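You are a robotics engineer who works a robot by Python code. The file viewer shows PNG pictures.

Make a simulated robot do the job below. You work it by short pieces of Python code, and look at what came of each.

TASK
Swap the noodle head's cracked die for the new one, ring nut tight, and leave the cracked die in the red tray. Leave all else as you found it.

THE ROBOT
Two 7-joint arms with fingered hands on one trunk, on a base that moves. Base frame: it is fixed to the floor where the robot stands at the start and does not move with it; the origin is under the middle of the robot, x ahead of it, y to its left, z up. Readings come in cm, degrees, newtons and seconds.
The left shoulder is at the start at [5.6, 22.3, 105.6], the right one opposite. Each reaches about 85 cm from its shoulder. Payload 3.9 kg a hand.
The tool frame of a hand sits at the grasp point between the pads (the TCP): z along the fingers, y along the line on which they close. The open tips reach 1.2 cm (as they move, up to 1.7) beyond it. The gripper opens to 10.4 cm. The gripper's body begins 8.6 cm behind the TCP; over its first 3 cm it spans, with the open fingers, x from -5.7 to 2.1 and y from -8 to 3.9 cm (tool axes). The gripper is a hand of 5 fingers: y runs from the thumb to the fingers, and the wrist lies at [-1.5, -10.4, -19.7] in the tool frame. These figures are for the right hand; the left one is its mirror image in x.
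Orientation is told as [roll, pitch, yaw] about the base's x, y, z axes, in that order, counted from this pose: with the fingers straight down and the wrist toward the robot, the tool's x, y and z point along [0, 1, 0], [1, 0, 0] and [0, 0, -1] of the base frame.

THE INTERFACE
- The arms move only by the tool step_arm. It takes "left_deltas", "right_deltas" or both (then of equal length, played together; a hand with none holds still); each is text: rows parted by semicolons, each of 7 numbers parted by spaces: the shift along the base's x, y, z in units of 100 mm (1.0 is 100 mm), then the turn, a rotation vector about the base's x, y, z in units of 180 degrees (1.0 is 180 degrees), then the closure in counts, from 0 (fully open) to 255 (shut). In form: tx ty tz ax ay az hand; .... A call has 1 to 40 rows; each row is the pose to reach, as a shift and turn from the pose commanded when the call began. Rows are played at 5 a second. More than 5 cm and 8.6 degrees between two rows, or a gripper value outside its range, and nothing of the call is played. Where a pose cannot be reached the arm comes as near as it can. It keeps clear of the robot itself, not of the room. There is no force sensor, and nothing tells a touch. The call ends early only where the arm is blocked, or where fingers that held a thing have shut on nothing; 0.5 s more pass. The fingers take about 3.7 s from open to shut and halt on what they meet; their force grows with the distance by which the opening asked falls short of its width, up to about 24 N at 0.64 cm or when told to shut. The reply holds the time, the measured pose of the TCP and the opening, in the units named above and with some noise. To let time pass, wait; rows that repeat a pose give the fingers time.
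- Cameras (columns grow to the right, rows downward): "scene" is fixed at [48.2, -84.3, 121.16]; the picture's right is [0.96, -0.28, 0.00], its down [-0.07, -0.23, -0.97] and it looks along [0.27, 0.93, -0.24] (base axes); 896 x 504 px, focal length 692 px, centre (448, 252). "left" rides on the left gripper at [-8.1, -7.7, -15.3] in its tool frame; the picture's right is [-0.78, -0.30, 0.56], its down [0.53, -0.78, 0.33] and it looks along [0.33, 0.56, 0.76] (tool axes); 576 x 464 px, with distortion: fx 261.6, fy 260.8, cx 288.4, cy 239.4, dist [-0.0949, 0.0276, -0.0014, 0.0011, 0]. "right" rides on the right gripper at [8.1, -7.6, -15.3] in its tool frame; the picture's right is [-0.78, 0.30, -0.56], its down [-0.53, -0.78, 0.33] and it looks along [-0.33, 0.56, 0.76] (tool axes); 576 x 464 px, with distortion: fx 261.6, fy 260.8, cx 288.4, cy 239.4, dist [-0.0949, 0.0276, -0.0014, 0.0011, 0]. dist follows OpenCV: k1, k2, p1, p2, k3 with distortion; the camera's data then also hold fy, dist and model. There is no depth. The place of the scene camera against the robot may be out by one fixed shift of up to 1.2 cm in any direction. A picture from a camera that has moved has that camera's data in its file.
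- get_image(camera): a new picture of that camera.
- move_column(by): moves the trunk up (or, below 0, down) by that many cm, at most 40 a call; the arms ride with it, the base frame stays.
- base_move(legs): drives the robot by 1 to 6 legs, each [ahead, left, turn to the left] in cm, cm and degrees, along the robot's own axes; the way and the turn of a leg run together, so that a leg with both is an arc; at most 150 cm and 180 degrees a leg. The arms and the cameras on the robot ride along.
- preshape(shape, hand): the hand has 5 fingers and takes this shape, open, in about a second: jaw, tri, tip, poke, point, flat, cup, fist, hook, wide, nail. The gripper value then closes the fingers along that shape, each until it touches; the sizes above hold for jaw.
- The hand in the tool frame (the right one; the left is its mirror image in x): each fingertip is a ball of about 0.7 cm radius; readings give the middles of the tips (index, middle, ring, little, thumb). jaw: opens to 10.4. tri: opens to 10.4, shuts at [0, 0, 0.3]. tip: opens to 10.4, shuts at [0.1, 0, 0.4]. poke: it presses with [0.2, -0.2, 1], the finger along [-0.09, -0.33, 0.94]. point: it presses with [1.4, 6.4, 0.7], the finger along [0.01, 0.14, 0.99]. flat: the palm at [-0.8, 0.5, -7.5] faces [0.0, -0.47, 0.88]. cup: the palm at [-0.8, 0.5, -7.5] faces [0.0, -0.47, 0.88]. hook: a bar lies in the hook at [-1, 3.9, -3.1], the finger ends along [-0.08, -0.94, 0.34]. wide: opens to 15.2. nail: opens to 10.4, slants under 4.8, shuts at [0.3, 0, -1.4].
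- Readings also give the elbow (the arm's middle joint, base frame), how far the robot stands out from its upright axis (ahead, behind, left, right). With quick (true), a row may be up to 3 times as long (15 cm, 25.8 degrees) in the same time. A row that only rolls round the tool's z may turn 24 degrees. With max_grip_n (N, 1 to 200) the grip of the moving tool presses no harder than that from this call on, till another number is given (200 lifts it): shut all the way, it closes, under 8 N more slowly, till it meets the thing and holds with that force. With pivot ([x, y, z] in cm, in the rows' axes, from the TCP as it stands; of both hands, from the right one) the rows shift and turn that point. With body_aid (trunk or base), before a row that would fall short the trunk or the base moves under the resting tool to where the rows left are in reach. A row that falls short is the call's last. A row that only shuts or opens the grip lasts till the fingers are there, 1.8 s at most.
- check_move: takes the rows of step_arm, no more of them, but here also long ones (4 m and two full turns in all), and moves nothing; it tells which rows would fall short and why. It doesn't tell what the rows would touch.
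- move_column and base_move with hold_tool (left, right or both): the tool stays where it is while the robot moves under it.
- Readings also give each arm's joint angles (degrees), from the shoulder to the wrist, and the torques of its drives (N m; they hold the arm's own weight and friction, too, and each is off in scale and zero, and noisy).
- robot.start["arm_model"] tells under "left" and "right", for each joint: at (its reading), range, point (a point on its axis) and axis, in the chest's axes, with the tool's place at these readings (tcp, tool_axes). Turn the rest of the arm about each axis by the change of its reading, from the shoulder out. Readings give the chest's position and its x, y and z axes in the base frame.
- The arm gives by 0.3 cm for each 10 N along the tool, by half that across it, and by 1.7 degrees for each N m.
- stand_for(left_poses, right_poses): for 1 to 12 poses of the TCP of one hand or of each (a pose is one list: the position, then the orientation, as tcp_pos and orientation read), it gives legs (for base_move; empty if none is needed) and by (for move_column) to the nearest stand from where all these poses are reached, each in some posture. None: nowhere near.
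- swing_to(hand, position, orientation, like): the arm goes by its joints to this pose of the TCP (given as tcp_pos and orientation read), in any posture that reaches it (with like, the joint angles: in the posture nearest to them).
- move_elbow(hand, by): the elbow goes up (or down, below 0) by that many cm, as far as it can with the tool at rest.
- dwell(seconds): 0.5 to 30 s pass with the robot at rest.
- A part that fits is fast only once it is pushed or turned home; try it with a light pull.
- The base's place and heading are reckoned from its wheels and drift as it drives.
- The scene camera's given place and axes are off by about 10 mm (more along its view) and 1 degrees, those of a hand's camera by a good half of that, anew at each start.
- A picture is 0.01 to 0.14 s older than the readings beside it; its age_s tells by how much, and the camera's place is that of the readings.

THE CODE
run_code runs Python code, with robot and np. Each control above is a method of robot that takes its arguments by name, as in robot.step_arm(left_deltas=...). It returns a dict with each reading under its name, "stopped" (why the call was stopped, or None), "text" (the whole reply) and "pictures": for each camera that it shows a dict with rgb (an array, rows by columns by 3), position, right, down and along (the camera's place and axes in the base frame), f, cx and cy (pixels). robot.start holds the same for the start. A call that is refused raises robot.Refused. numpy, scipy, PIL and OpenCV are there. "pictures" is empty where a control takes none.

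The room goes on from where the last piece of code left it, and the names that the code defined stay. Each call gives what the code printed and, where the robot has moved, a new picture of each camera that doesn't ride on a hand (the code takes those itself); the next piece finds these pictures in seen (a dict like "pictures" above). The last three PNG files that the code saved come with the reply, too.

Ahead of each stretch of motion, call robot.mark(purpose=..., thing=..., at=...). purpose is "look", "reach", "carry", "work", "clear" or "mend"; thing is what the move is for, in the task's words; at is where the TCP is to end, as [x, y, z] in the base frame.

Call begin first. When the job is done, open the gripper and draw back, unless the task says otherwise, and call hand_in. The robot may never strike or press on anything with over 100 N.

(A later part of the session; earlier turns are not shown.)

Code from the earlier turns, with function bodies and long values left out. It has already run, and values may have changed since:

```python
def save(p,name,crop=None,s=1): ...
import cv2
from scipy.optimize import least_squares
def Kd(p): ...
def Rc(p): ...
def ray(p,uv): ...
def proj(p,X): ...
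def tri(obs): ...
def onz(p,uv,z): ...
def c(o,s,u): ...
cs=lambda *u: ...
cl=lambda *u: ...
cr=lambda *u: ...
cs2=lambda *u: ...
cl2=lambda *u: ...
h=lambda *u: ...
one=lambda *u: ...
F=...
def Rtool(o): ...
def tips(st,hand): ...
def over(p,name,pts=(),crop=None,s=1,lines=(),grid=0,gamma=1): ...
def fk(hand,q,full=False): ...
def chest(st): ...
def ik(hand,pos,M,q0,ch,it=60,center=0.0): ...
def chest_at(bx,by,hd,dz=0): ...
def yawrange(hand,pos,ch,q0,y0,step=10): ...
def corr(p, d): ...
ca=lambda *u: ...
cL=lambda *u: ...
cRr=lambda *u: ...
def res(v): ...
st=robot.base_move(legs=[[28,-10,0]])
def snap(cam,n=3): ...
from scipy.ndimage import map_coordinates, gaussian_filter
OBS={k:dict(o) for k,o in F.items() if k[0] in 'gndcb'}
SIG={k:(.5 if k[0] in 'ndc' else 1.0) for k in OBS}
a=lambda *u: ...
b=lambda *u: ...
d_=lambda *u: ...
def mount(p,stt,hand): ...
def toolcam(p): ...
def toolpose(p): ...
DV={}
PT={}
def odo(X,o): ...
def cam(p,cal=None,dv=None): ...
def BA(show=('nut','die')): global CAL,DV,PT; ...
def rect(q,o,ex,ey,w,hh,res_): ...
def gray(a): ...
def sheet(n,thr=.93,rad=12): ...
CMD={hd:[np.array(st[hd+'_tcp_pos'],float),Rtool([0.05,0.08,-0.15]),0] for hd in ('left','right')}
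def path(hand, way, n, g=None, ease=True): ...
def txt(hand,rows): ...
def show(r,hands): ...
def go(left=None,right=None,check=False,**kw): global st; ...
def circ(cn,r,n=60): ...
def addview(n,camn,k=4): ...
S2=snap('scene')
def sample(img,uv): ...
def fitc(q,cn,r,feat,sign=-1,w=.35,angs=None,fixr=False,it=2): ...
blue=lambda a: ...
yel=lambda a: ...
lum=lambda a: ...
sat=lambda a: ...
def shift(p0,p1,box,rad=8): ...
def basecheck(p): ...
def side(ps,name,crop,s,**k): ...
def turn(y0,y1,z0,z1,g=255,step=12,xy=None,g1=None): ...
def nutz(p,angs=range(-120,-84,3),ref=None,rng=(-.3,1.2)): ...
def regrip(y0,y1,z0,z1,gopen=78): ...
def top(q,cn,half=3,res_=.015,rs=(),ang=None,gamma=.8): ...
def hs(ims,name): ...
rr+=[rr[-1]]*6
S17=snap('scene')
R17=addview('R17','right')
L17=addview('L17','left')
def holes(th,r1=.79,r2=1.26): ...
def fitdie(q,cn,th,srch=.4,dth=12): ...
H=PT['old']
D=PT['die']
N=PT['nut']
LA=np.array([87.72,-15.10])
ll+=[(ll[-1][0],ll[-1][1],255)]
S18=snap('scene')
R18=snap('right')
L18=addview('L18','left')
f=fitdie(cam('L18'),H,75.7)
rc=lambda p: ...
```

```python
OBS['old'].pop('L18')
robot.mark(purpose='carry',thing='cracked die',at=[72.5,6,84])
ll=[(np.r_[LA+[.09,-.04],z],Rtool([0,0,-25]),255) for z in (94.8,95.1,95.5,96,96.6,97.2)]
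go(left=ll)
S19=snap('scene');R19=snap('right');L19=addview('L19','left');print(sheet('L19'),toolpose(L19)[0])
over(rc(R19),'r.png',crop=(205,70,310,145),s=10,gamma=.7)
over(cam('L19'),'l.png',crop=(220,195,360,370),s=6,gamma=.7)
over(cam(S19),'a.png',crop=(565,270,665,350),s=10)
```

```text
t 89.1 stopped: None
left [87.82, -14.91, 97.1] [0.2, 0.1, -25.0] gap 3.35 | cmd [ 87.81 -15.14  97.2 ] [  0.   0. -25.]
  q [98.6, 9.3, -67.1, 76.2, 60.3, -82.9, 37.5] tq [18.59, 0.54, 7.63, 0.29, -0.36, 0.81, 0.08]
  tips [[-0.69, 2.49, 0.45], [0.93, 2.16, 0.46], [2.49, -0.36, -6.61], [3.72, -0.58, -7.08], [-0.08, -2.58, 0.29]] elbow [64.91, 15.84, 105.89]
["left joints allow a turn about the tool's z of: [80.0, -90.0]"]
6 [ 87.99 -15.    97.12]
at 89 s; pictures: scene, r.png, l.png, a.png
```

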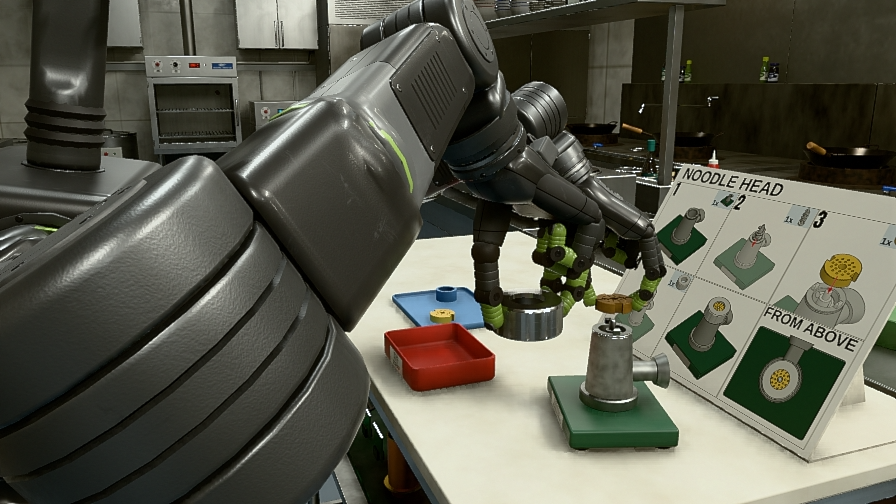

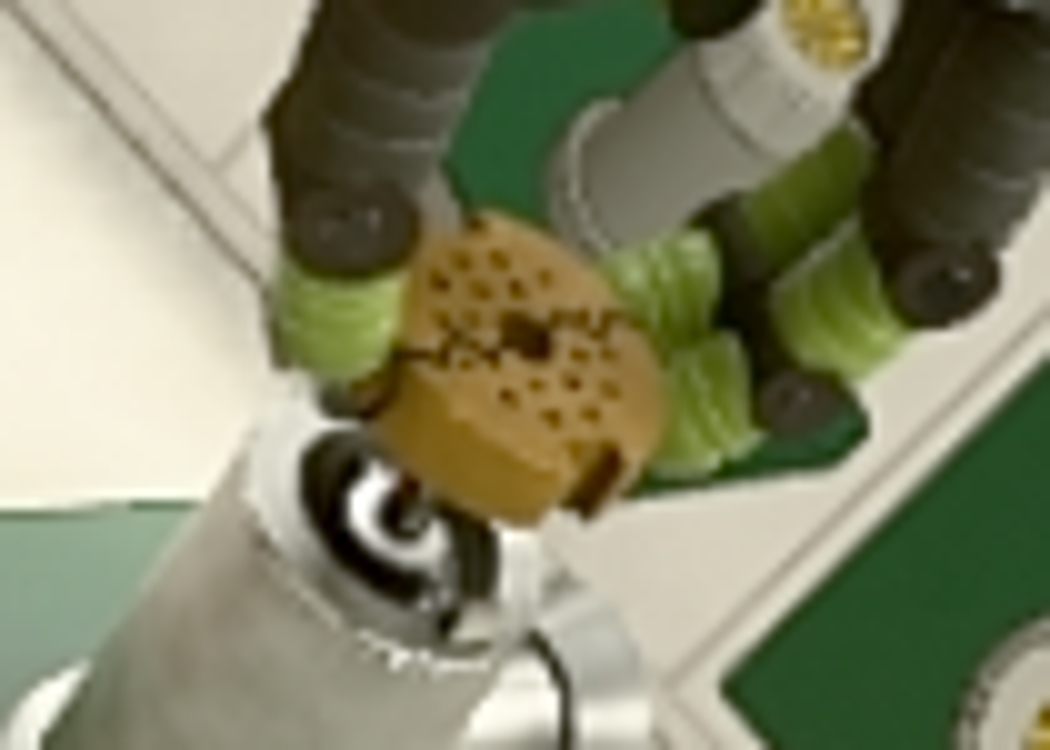

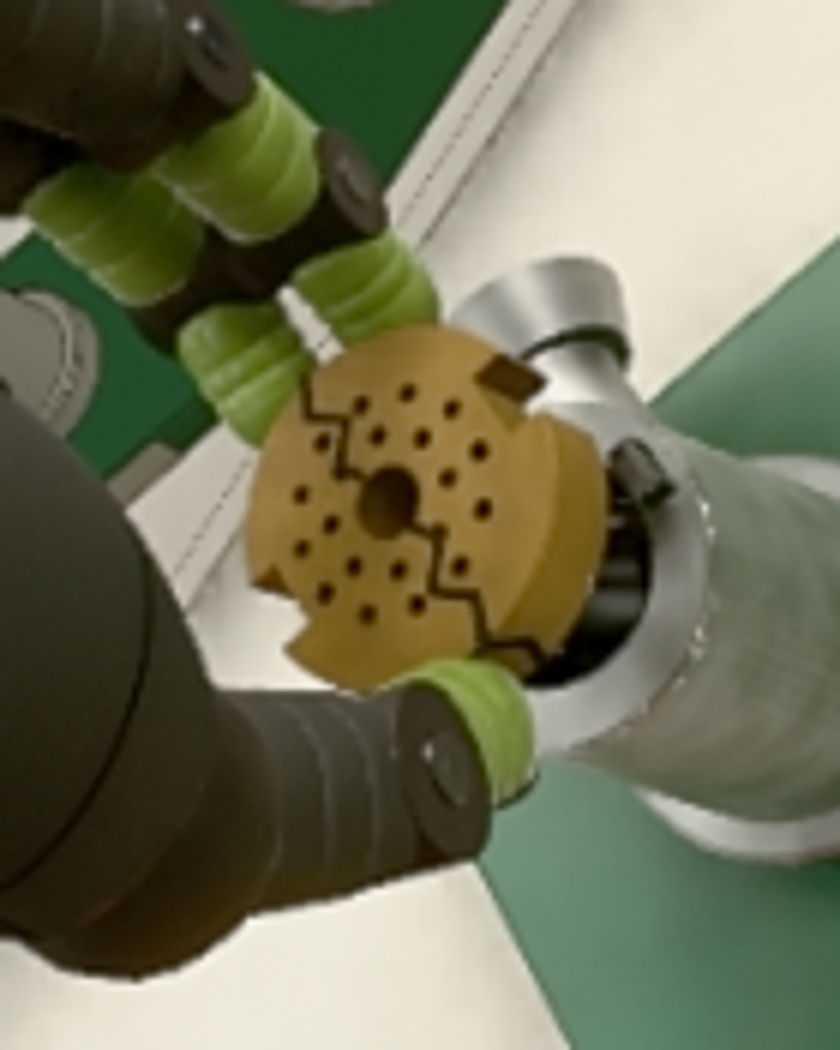

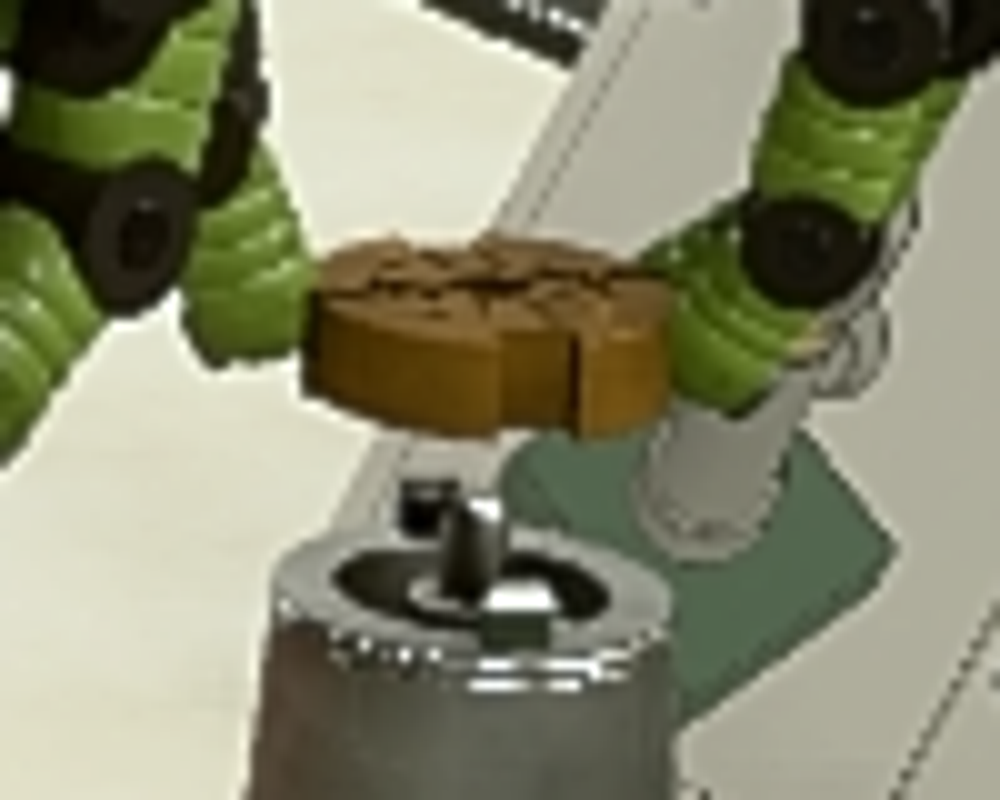

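```python
for k,uv in (('r-+',h(982,528)),('r++',h(770,500)),('r+-',h(810,310)),('r--',h(1010,298))):
    o=dict(F[k]);o['L2']=uv; print(k,tri([(cam(n),u) for n,u in o.items()])[0])
def box(cn,a,b,th):
    t=np.radians(th);ex=np.array([np.cos(t),np.sin(t),0]);ey=np.array([-np.sin(t),np.cos(t),0]); cs_=[np.array(cn)+i*a*ex+j*b*ey for i,j in ((1,1),(1,-1),(-1,-1),(-1,1),(1,1))]
    return np.vstack([np.linspace(cs_[i],cs_[i+1],10) for i in range(4)])
ln=[box([72.5,6.0,85.65],6,7.3,5),box([72.5,6.0,82.5],5.7,7,5)]
over(cam(S2),'a.png',crop=(375,310,505,400),s=9,lines=ln,gamma=.7)
over(cam('L2'),'l.png',crop=(375,140,515,280),s=7,lines=ln,gamma=.7)
ll=path('left',[([84,-9,98.5],[0,0,-29]),([72.6,5.6,90],[0,0,-39]),([72.1,6.3,85],[0,0,-40])],14)
go(left=ll,check=True)
```

```text
r-+ [66.18 12.66 85.62]
r++ [77.8  13.65 85.56]
r+- [78.8  -0.77 85.69]
r-- [67.27 -1.61 85.61]
every row is in reach
left fingertips at the last pose, as now bent (base frame): [[73.4, 4.2, 84.6], [74.2, 5.7, 84.6], [73.3, 8.6, 91.6], [73.9, 9.7, 92.1], [69.9, 8.1, 84.7]]
at 89 s; pictures: scene, a.png, l.png
```

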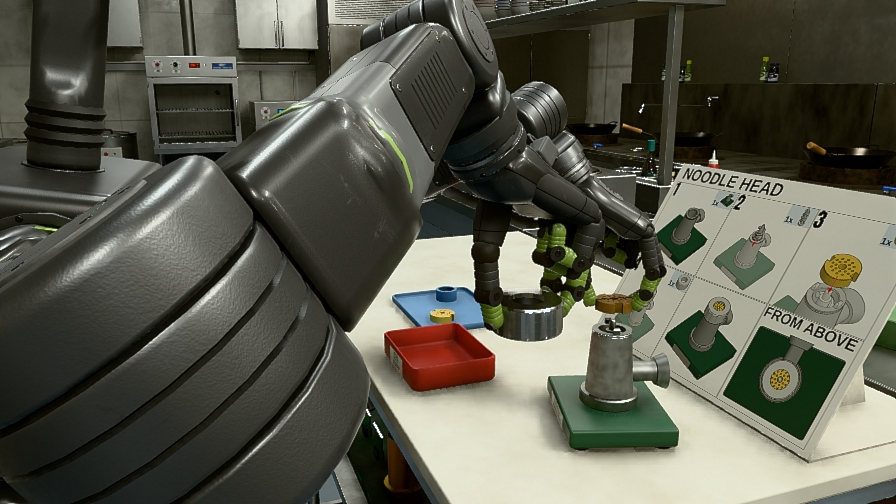

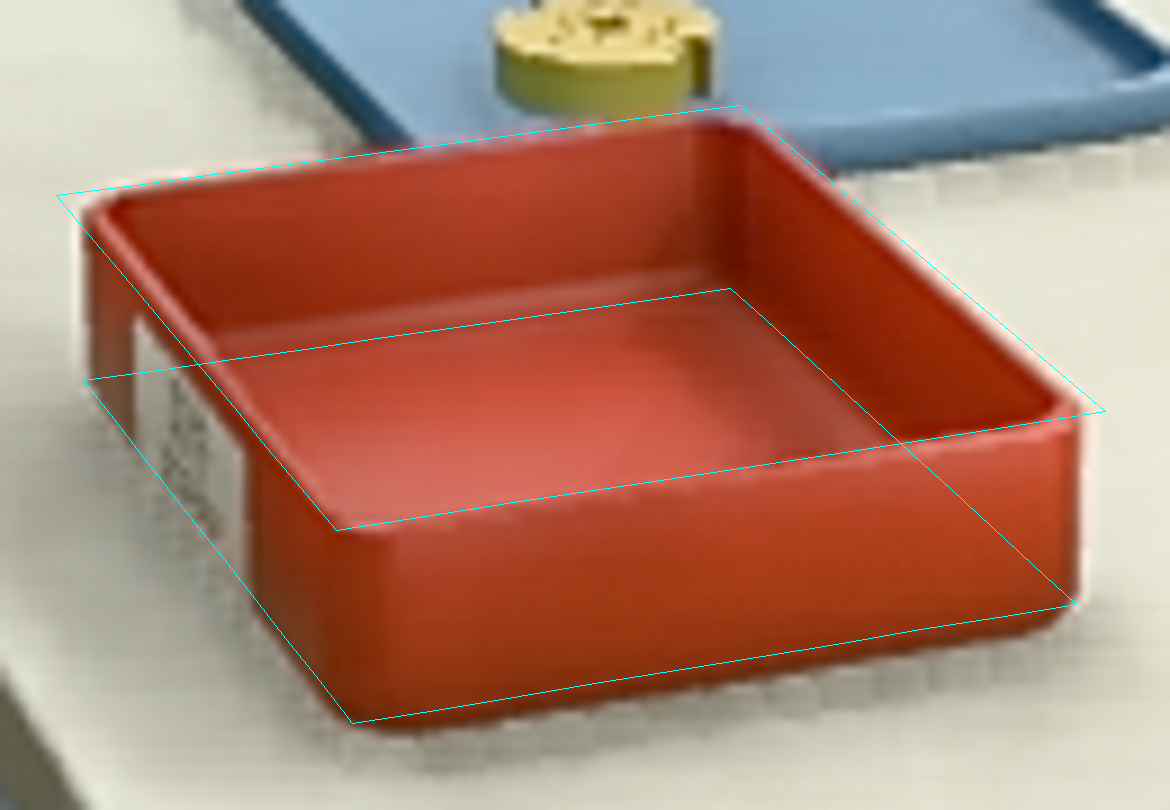

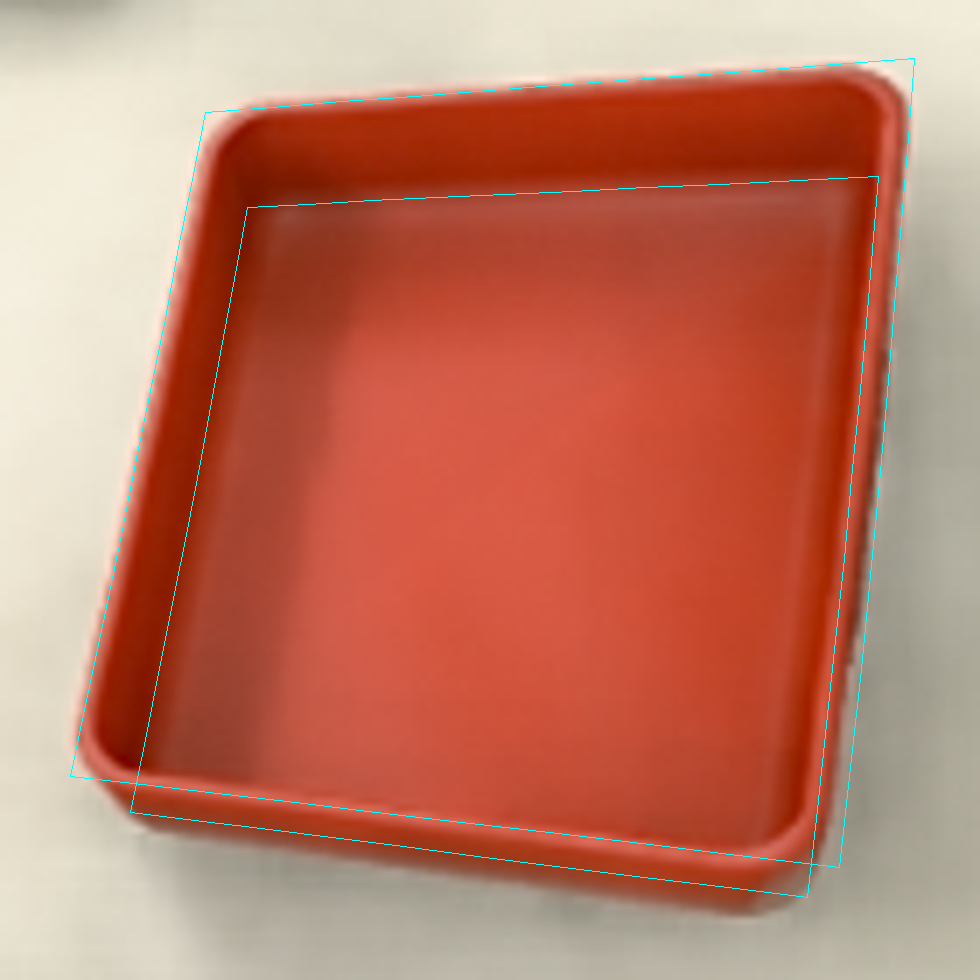

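```python
ll=path('left',[([84,-9,98.5],[0,0,-29]),([72.6,5.6,90],[0,0,-39]),([72.1,6.3,84.6],[0,0,-40])],14)
ll+=[(np.array([72.1,6.3,z]),Rtool([0,0,-40]),255) for z in (84.05,83.75)]
go(left=ll)
S20=snap('scene',6);R20=snap('right',6);L20=addview('L20','left');print(sheet('L20'),toolpose(L20)[0])
print(fitdie(cam('L20'),[71.95,6.4,83.85],61)[:4])
over(rc(R20),'r.png',crop=(205,80,295,155),s=10,gamma=.7)
over(cam('L20'),'l.png',s=2,gamma=.7,lines=ln)
over(cam(S20),'a.png',crop=(370,270,665,400),s=4.5)
```

```text
t 93.0 stopped: None
left [71.8, 6.46, 83.83] [0.0, 0.3, -39.8] gap 3.27 | cmd [72.1   6.3  83.75] [  0.   0. -40.]
  q [70.9, 59.4, -60.5, 125.9, 67.0, -67.8, 23.6] tq [11.08, 4.1, 7.61, 0.51, -0.07, 0.83, 0.06]
  tips [[-0.87, 2.45, 0.41], [0.83, 2.35, 0.42], [2.49, -0.36, -6.61], [3.72, -0.58, -7.08], [0.05, -2.57, 0.3]] elbow [49.06, 39.8, 97.72]
["left joints allow a turn about the tool's z of: [200.0, -130.0]"]
11 [71.98  6.66 83.83]
(array([71.81,  6.44, 83.85]), np.float64(59.8), [0.8, 1.252], 0.003)
at 93 s; pictures: scene, r.png, l.png, a.png
```

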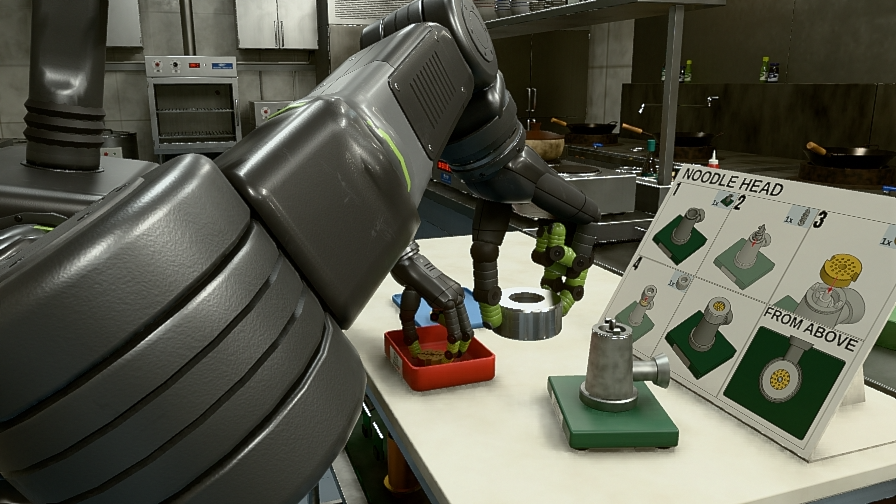

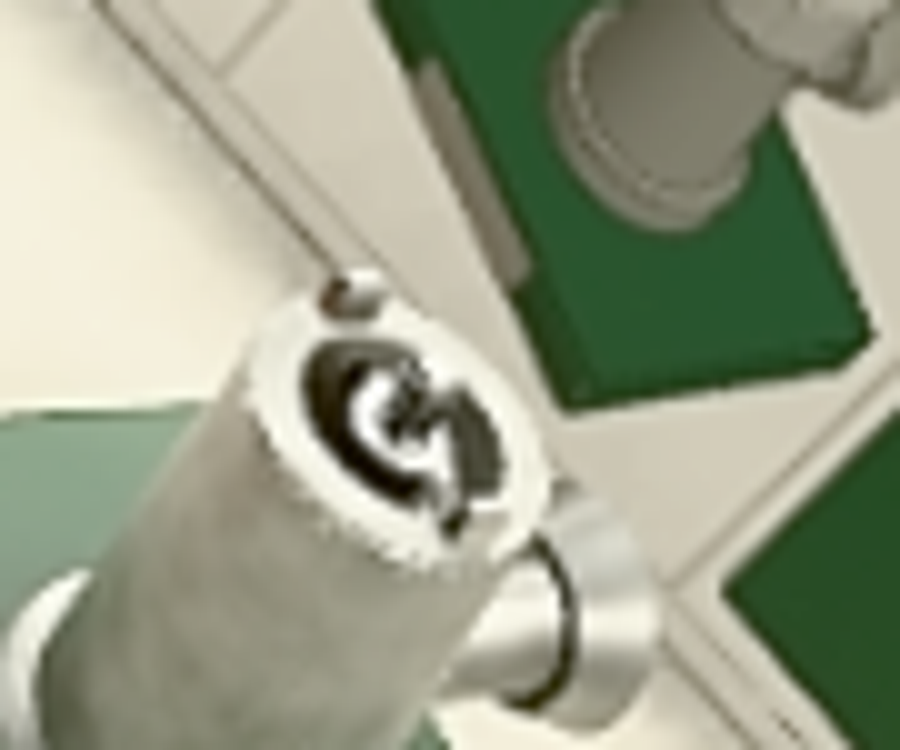

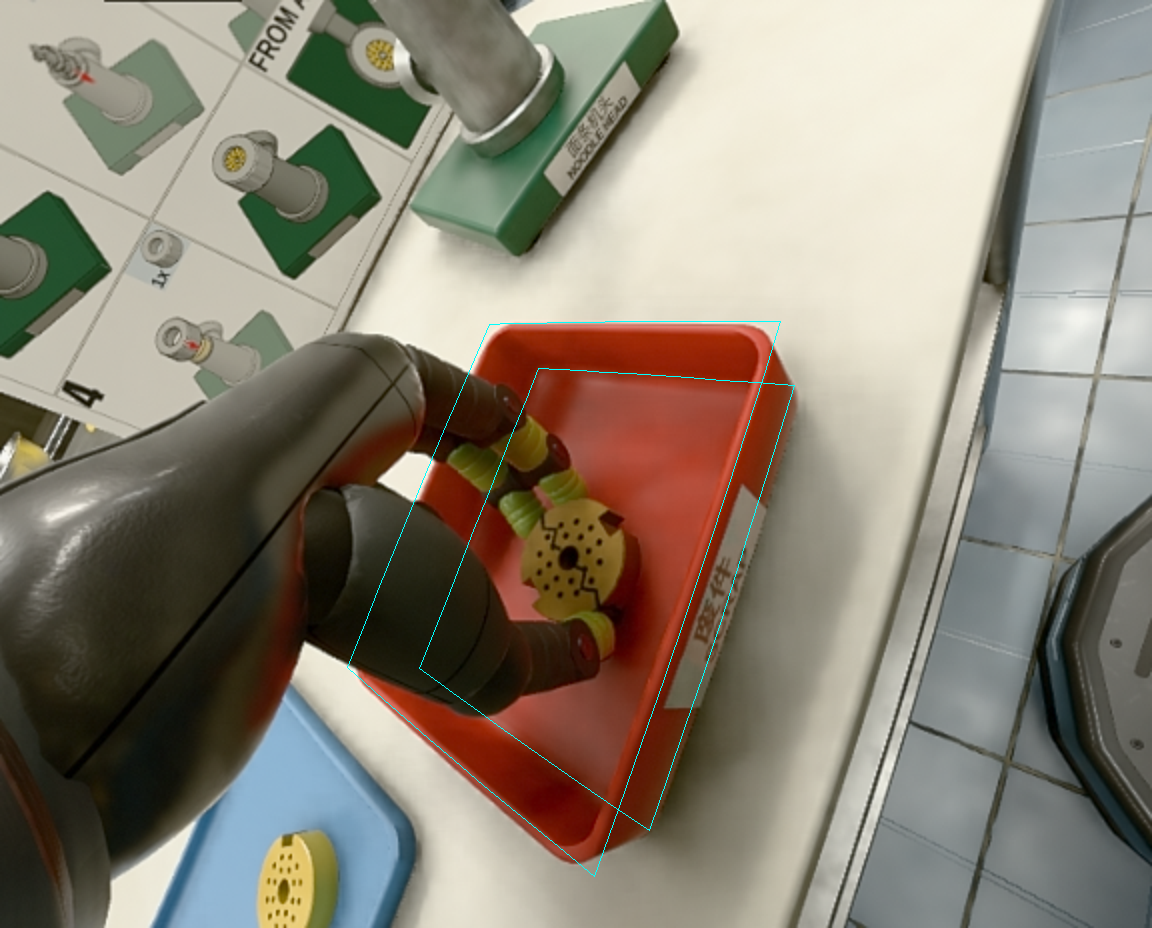

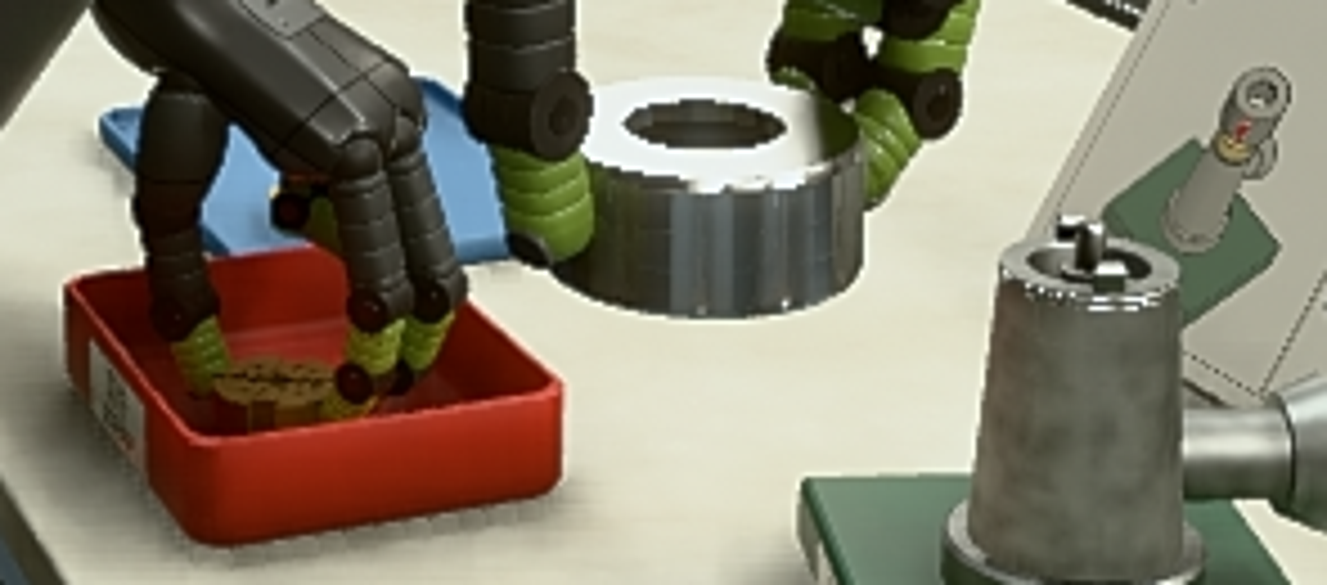

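```python
robot.mark(purpose='clear',thing='cracked die',at=[72.1,6.3,83.75])
go(left=[(CMD['left'][0].copy(),CMD['left'][1],118)])
robot.mark(purpose='reach',thing='new die',at=[78.3,24.0,83.7])
ll=path('left',[([72.1,6.3,87.5],[0,0,-40]),([74.5,13,90.5],[0,0,-10]),([78.35,23.5,87.5],[0,0,27]),([78.45,23.85,86],[0,0,28.3])],17)
go(left=ll)
S21=snap('scene');L21=addview('L21','left');print(sheet('L21'),toolpose(L21)[0])
f=fitdie(cam('L21'),D,129);print(f[:4])
over(cam('L21'),'l.png',tips(st,'left'),s=2,gamma=.7,lines=[circ(D,2.1)])
over(cam(S21),'a.png',tips(st,'left'),crop=(370,260,520,400),s=7,lines=[circ(D,2.1)])
```

```text
t 94.7 stopped: None
left [71.8, 6.46, 83.87] [0.0, 0.3, -39.8] gap 5.65 | cmd [72.1   6.3  83.75] [  0.   0. -40.]
  q [71.0, 59.4, -60.4, 125.9, 67.1, -67.9, 23.6] tq [10.52, 3.89, 7.15, 0.37, -0.04, 0.74, 0.06]
  tips [[-0.89, 3.51, 0.51], [0.92, 3.53, 0.37], [2.47, -0.85, -5.55], [3.66, -0.84, -6.4], [0.09, -3.63, 0.3]] elbow [49.06, 39.8, 97.72]
["left joints allow a turn about the tool's z of: [200.0, -130.0]"]
t 98.5 stopped: None
left [78.45, 23.94, 85.93] [0.0, 0.0, 28.1] gap 5.65 | cmd [78.45 23.85 86.  ] [ 0.   0.  28.3]
  q [74.7, 64.9, -60.2, 116.2, 48.2, -90.9, 72.6] tq [10.81, 4.17, 7.52, -0.08, -0.54, 0.25, 0.1]
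  tips [[-0.89, 3.51, 0.51], [0.92, 3.53, 0.37], [2.54, -0.67, -5.53], [3.64, -0.78, -6.09], [0.09, -3.63, 0.3]] elbow [46.84, 41.15, 100.06]
["left joints allow a turn about the tool's z of: [220.0, -110.0]"]
0 [78.57 24.04 86.  ]
(array([78.36, 24.01, 83.74]), np.float64(129.3), [0.798, 1.247], 0.002)
at 99 s; pictures: scene, l.png, a.png
```

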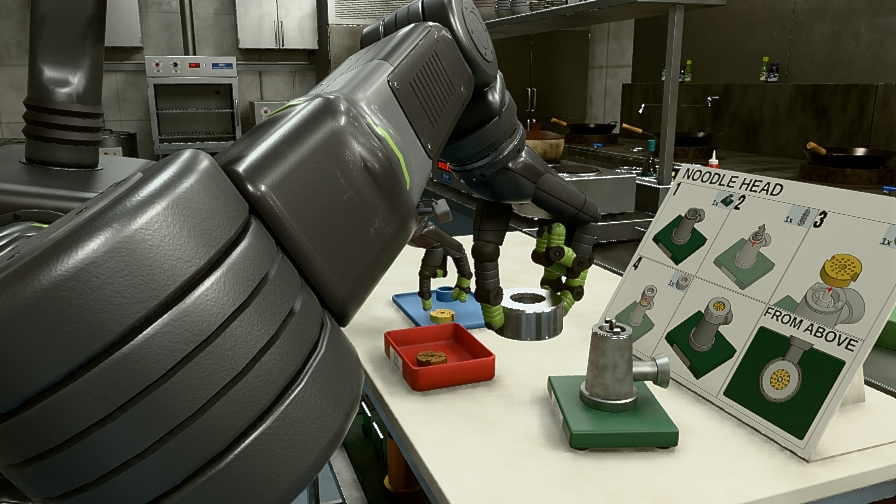

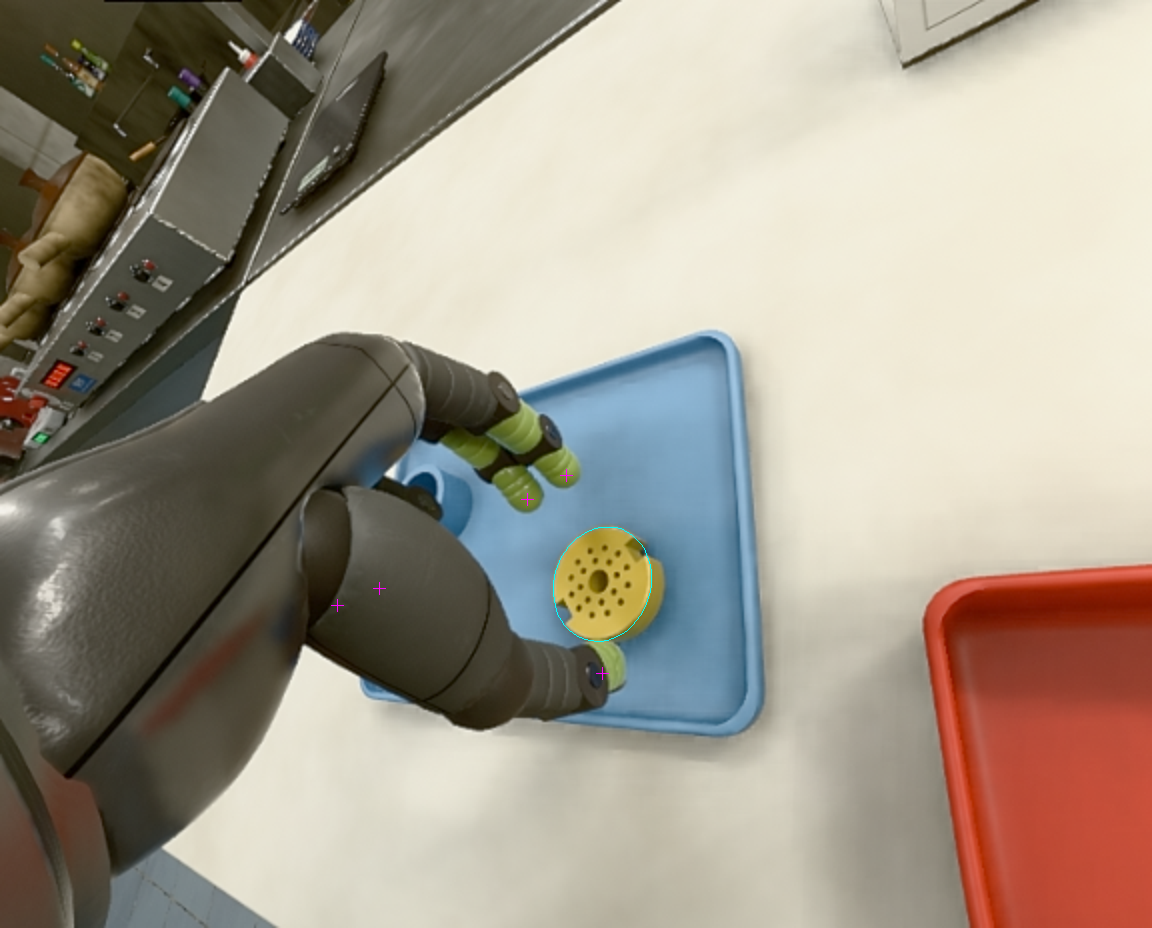

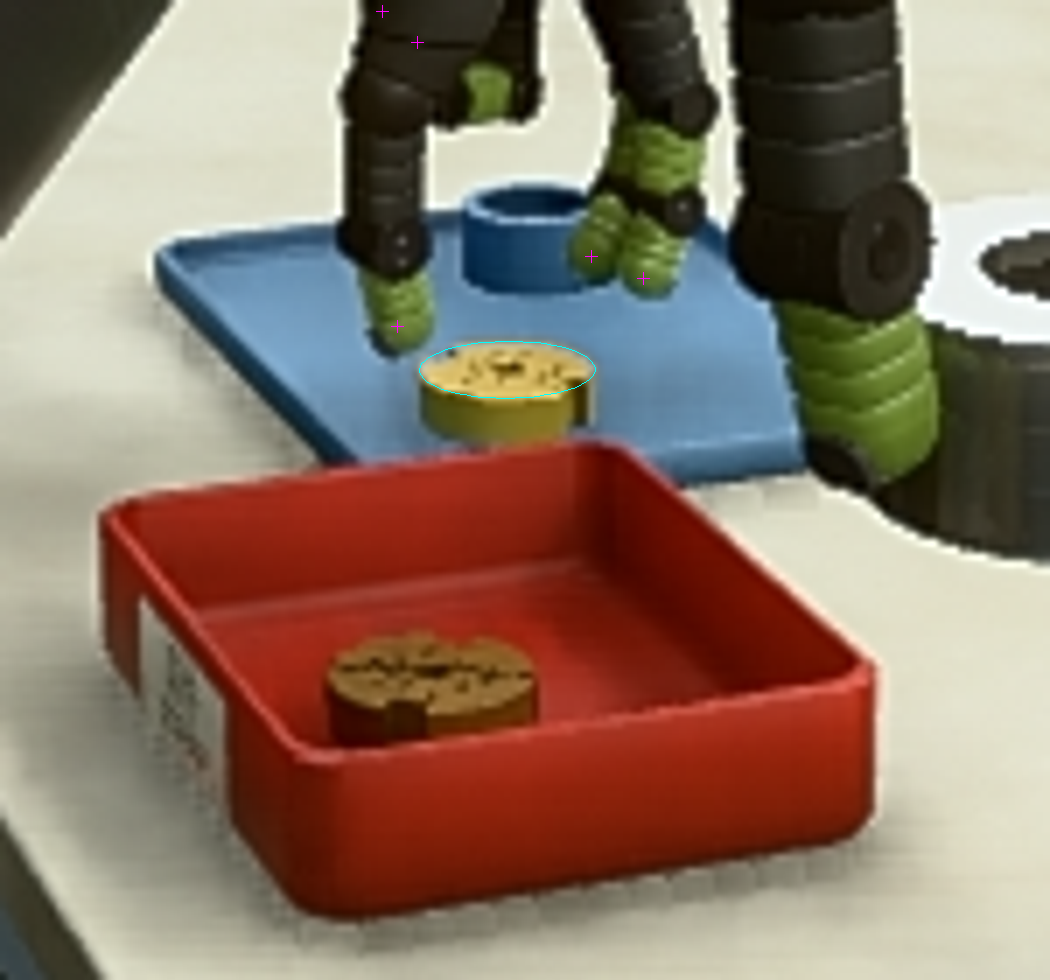

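```python
OBS['die']['L21']=proj(cam('L21'),f[0])[0]
ll=path('left',[([78.23,23.9,83.72],[0,0,28.5])],4); ll+=[(ll[-1][0],ll[-1][1],255)]
go(left=ll)
S22=snap('scene');L22=snap('left');print(toolpose(L22)[0])
f=fitdie(cam(L22),D,129);print(f[:4])
side([L18,L22],'l.png',(230,205,350,350),5,gamma=.7)
over(cam(S22),'a.png',tips(st,'left'),crop=(405,280,485,335),s=12,lines=[circ(D,2.1)])
```

```text
t 101.3 stopped: None
left [78.22, 24.01, 83.83] [0.1, 0.0, 28.7] gap 3.35 | cmd [78.23 23.9  83.72] [ 0.   0.  28.5]
  q [71.8, 65.3, -61.2, 116.6, 45.8, -88.7, 74.4] tq [11.5, 5.22, 7.39, 0.2, -0.48, 0.24, 0.04]
  tips [[-0.88, 2.2, 0.44], [0.93, 2.18, 0.42], [2.54, -0.66, -6.1], [3.63, -0.82, -6.71], [-0.05, -2.75, 0.31]] elbow [46.59, 41.21, 99.5]
["left joints allow a turn about the tool's z of: [220.0, -110.0]"]
[78.15 24.1  83.6 ]
(array([78.04, 23.79, 83.74]), np.float64(129.2), [0.789, 1.23], 0.003)
at 101 s; pictures: scene, l.png, a.png
```

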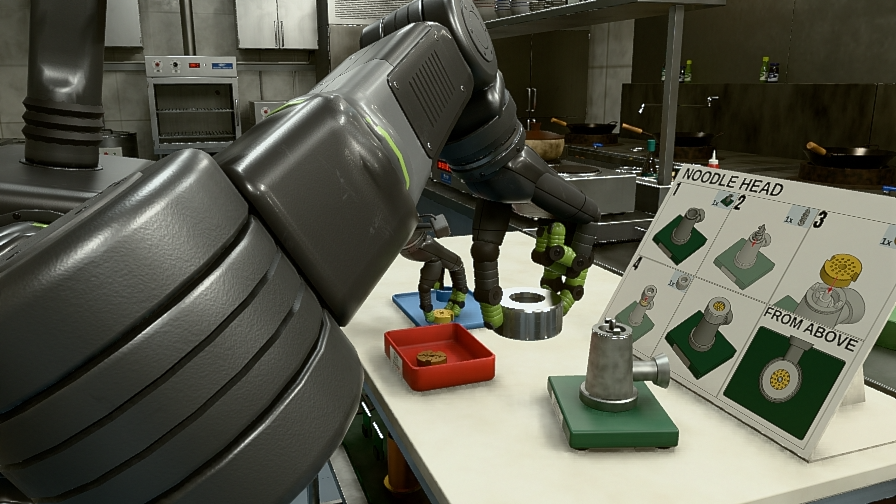

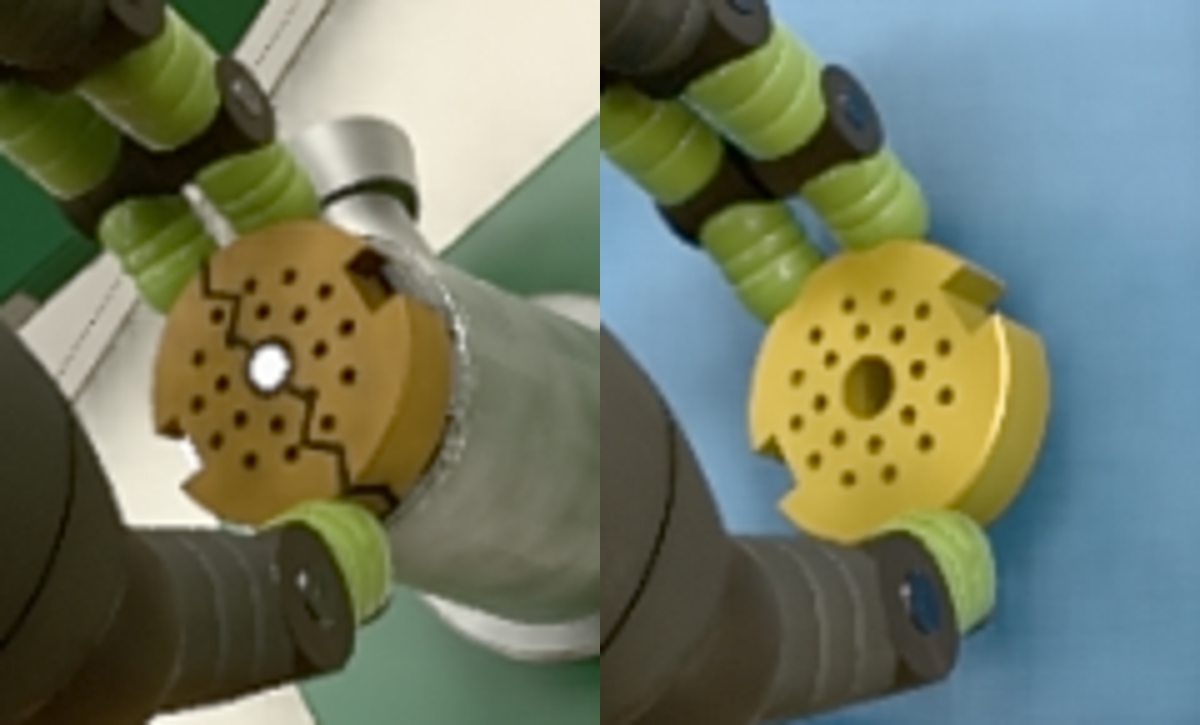

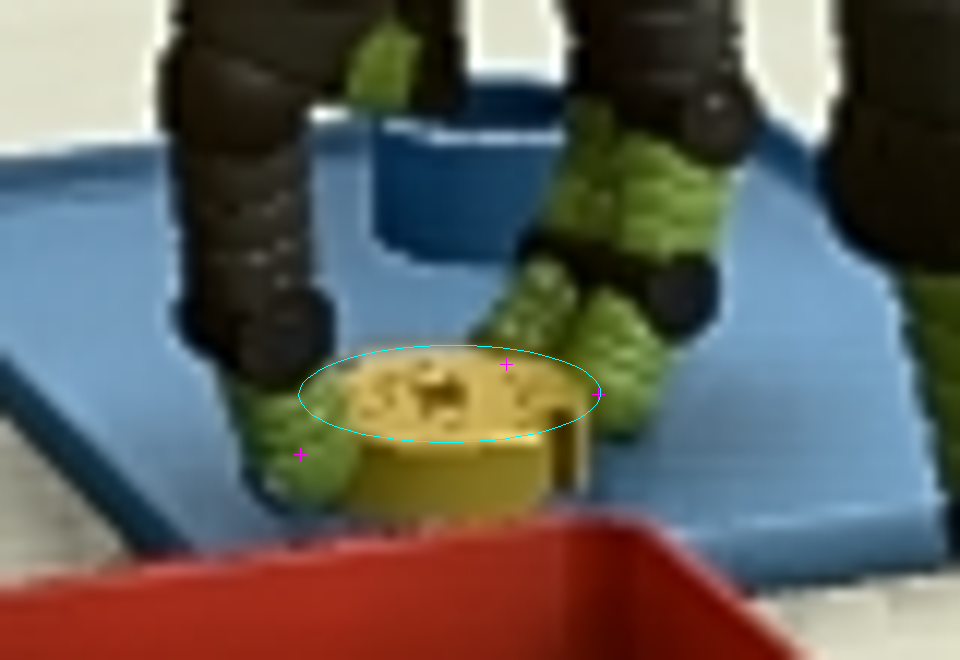

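```python
robot.mark(purpose='carry',thing='new die',at=[87.9,-15.2,94.8])
ll=path('left',[([78.3,23.7,86.5],[0,0,28.3]),([82.5,6,97],[0,0,3]),([87.3,-13.2,98.8],[0,0,-22.5]),([87.93,-15.18,96.6],[0,0,-24.7])],22)
go(left=ll)
S23=snap('scene',5);R23=snap('right',5);L23=addview('L23','left');print(sheet('L23'),toolpose(L23)[0])
def fix(p,name):
    q=cam(name); q['rgb']=p['rgb']; return q
print('right cam shift',shift(R17,R23,(190,190,225,215)),shift(R17,R23,(295,125,335,165)))
for z in (96.4,96.6,96.8): print(z,fitdie(fix(R23,'R17'),[H[0],H[1],z],75.7)[:4],fitdie(cam('L23'),[H[0],H[1],z],75.7)[:4])
Hh=np.r_[H[:2],96.6]; ln=[circ(Hh,2.1),circ(Hh-[0,0,1.2],2.1)]
over(fix(R23,'R17'),'r.png',crop=(205,70,310,145),s=10,gamma=.7,lines=ln)
side([L19,L23],'l.png',(230,205,360,350),5,gamma=.7)
over(cam(S23),'a.png',crop=(580,285,650,345),s=15,lines=ln)
```

```text
t 106.6 stopped: None
left [87.83, -15.05, 96.63] [0.1, -0.1, -24.4] gap 3.34 | cmd [ 87.93 -15.18  96.6 ] [  0.    0.  -24.7]
  q [96.1, 8.6, -64.2, 76.7, 56.9, -84.4, 37.2] tq [18.57, 0.96, 7.35, 0.77, -0.24, 0.72, 0.11]
  tips [[-0.88, 2.2, 0.44], [0.93, 2.18, 0.42], [2.45, -0.41, -6.61], [3.78, -0.62, -7.12], [-0.05, -2.75, 0.31]] elbow [65.45, 15.25, 104.59]
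["left joints allow a turn about the tool's z of: [80.0, -90.0]"]
6 [ 87.87 -14.83  96.59]
right cam shift [-0.13  0.37  1.  ] [0.08 0.27 1.  ]
96.4 (array([ 87.88, -14.89,  96.4 ]), np.float64(76.0), [0.8, 1.244], 0.012) (array([ 87.78, -14.84,  96.4 ]), np.float64(75.8), [0.799, 1.251], 0.008)
96.6 (array([ 87.63, -15.  ,  96.6 ]), np.float64(76.0), [0.793, 1.233], 0.012) (array([ 87.64, -14.89,  96.6 ]), np.float64(75.8), [0.788, 1.233], 0.008)
96.8 (array([ 87.37, -15.11,  96.8 ]), np.float64(76.0), [0.786, 1.222], 0.011) (array([ 87.5 , -14.95,  96.8 ]), np.float64(75.8), [0.777, 1.216], 0.007)
at 107 s; pictures: scene, r.png, l.png, a.png
```

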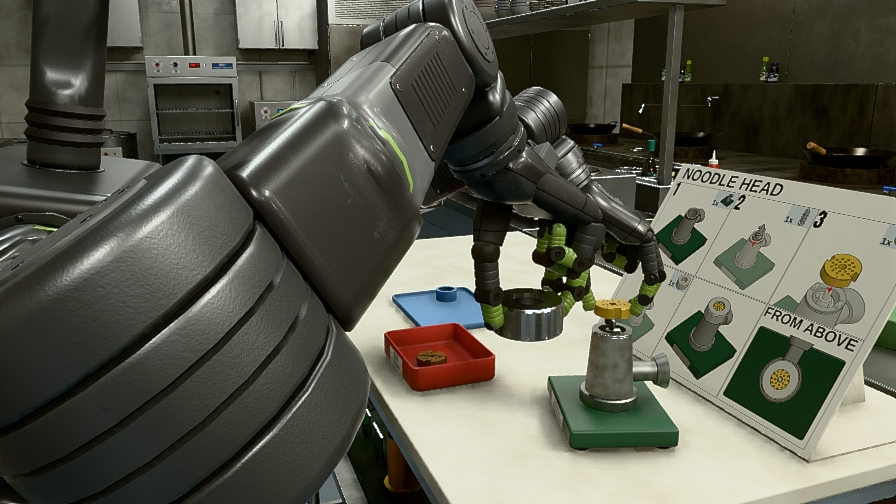

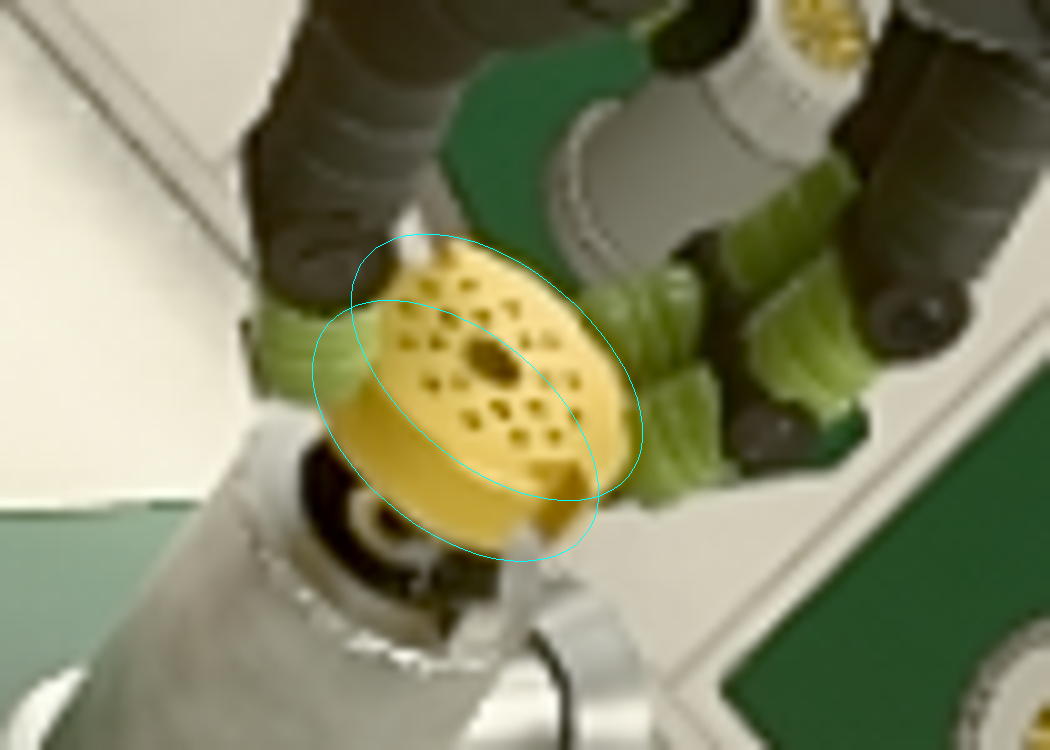

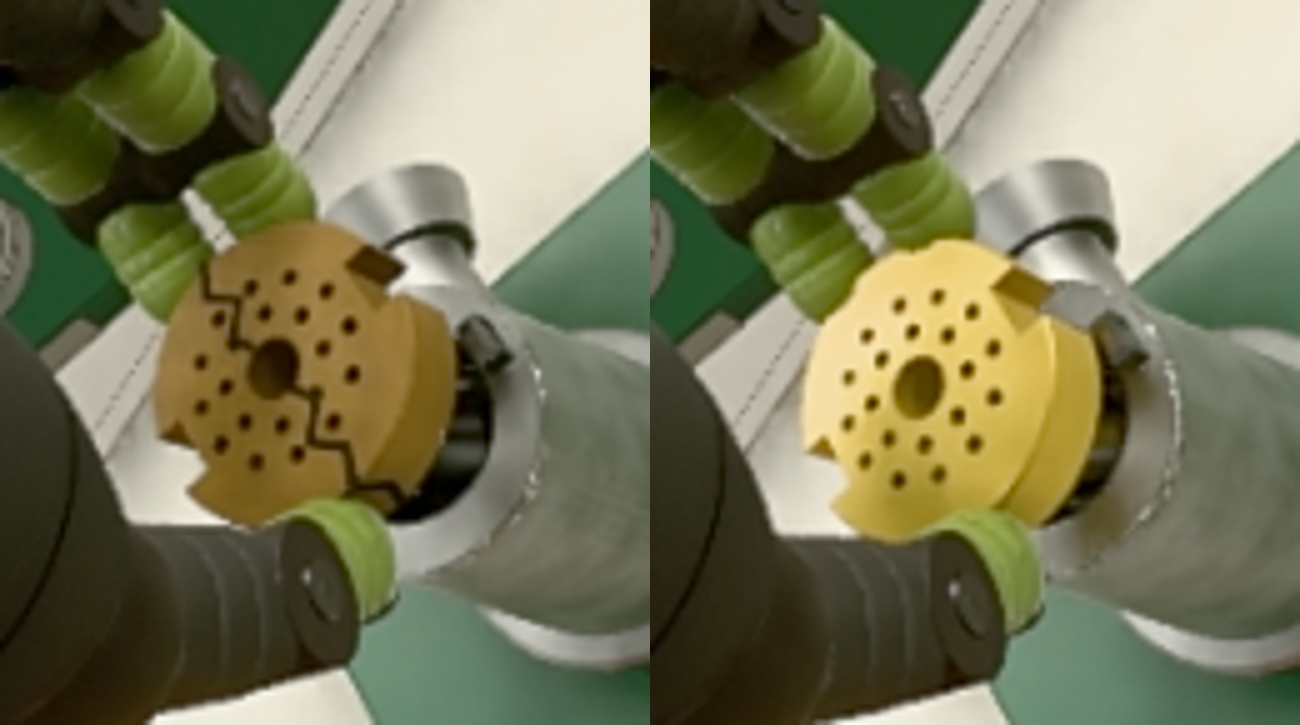

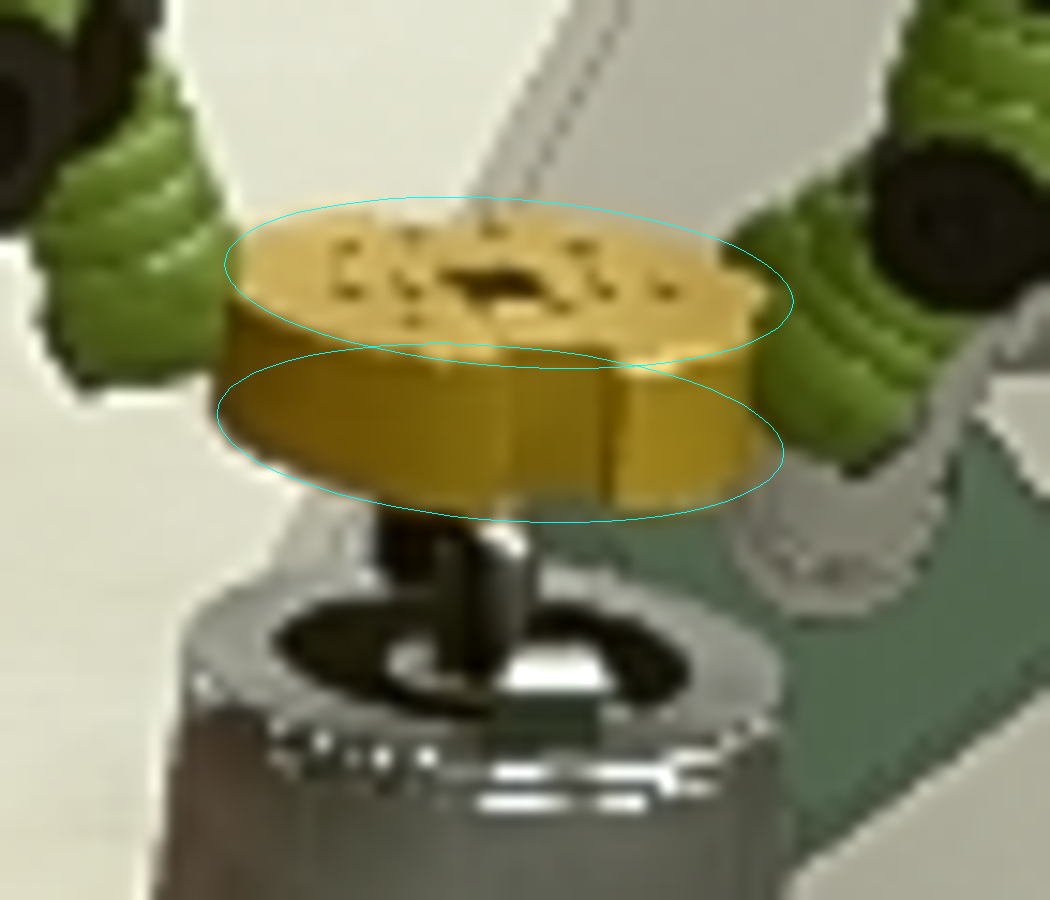

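```python
def fixr(p):
    q=fix(p,'R17'); s_=np.mean([shift(R17,p,b)[:2] for b in ((190,190,225,215),(295,125,335,165),(160,115,180,140),(200,150,245,178))],0); q['cx']+=s_[0];q['cy']+=s_[1]; return q
q=fixr(R23);print(q['cx']-288.4,q['cy']-239.4)
f=fitdie(q,Hh,75.7); us=c((580,285),15,(492,283))
X,e=tri([(q,proj(q,f[0])[0]),(cam(S23),us)]); print(X,e,X-H,f[1])
# barrel top rim as seen by each camera, for a direct comparison
B=H-[0,0,1.2]
print(fitc(fixr(R20),B,1.55,lum,+1)[:3],fitc(cam(S20),B,1.55,lum,+1,angs=np.r_[100:225:5,-70:40:5])[:3])
print('L23 bore',fitc(cam('L23'),B,1.58,lum,+1,angs=np.r_[175:245:3],fixr=True)[:3],'L19 bore',fitc(cam('L19'),B,1.58,lum,+1,angs=np.r_[160:245:3],fixr=True)[:3])
for k in ('g--','g-+','g+-'): print(k,proj(cam('L23'),PT[k]))
def regL(p,ref='L17'):
    out=[]
    for k in ('g--','g-+','g+-'):
        a=gray(top(cam(ref),PT[k],half=1.2,res_=.02,gamma=1).astype(np.float32)); b=gray(top(cam(p),PT[k],half=1.8,res_=.02,gamma=1).astype(np.float32))
        m=cv2.matchTemplate(b,a,cv2.TM_CCOEFF_NORMED); y,x=np.unravel_index(m.argmax(),m.shape); out.append([(x-30)*.02,-(y-30)*.02,m.max()])
    return np.array(out)
print(regL(L23))
```

```text
0.0625 0.3400000000000034
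[ 87.69 -14.94  96.55] [array([-0.1,  0.1]), array([ 0.1, -0.1])] [-0.03  0.15  1.77] 76.0
(array([ 87.72, -15.05,  93.59]), np.float64(1.5246879513637202), np.float64(0.01920474632452196)) (array([ 87.69, -15.08,  93.59]), np.float64(1.5479044858944502), np.float64(0.017817605324764063))
L23 bore (array([ 87.71, -14.98,  93.59]), 1.58, np.float64(0.007816308284904538)) L19 bore (array([ 87.88, -15.21,  93.59]), 1.58, np.float64(0.005531087070187901))
g-- [[455.85 307.8 ]]
g-+ [[326.09 397.09]]
g+- [[373.54 221.  ]]
[[-0.04  0.06  1.  ]
 [-0.04  0.04  1.  ]
 [-0.04  0.04  1.  ]]
at 107 s; pictures: none, as the robot has not moved
```

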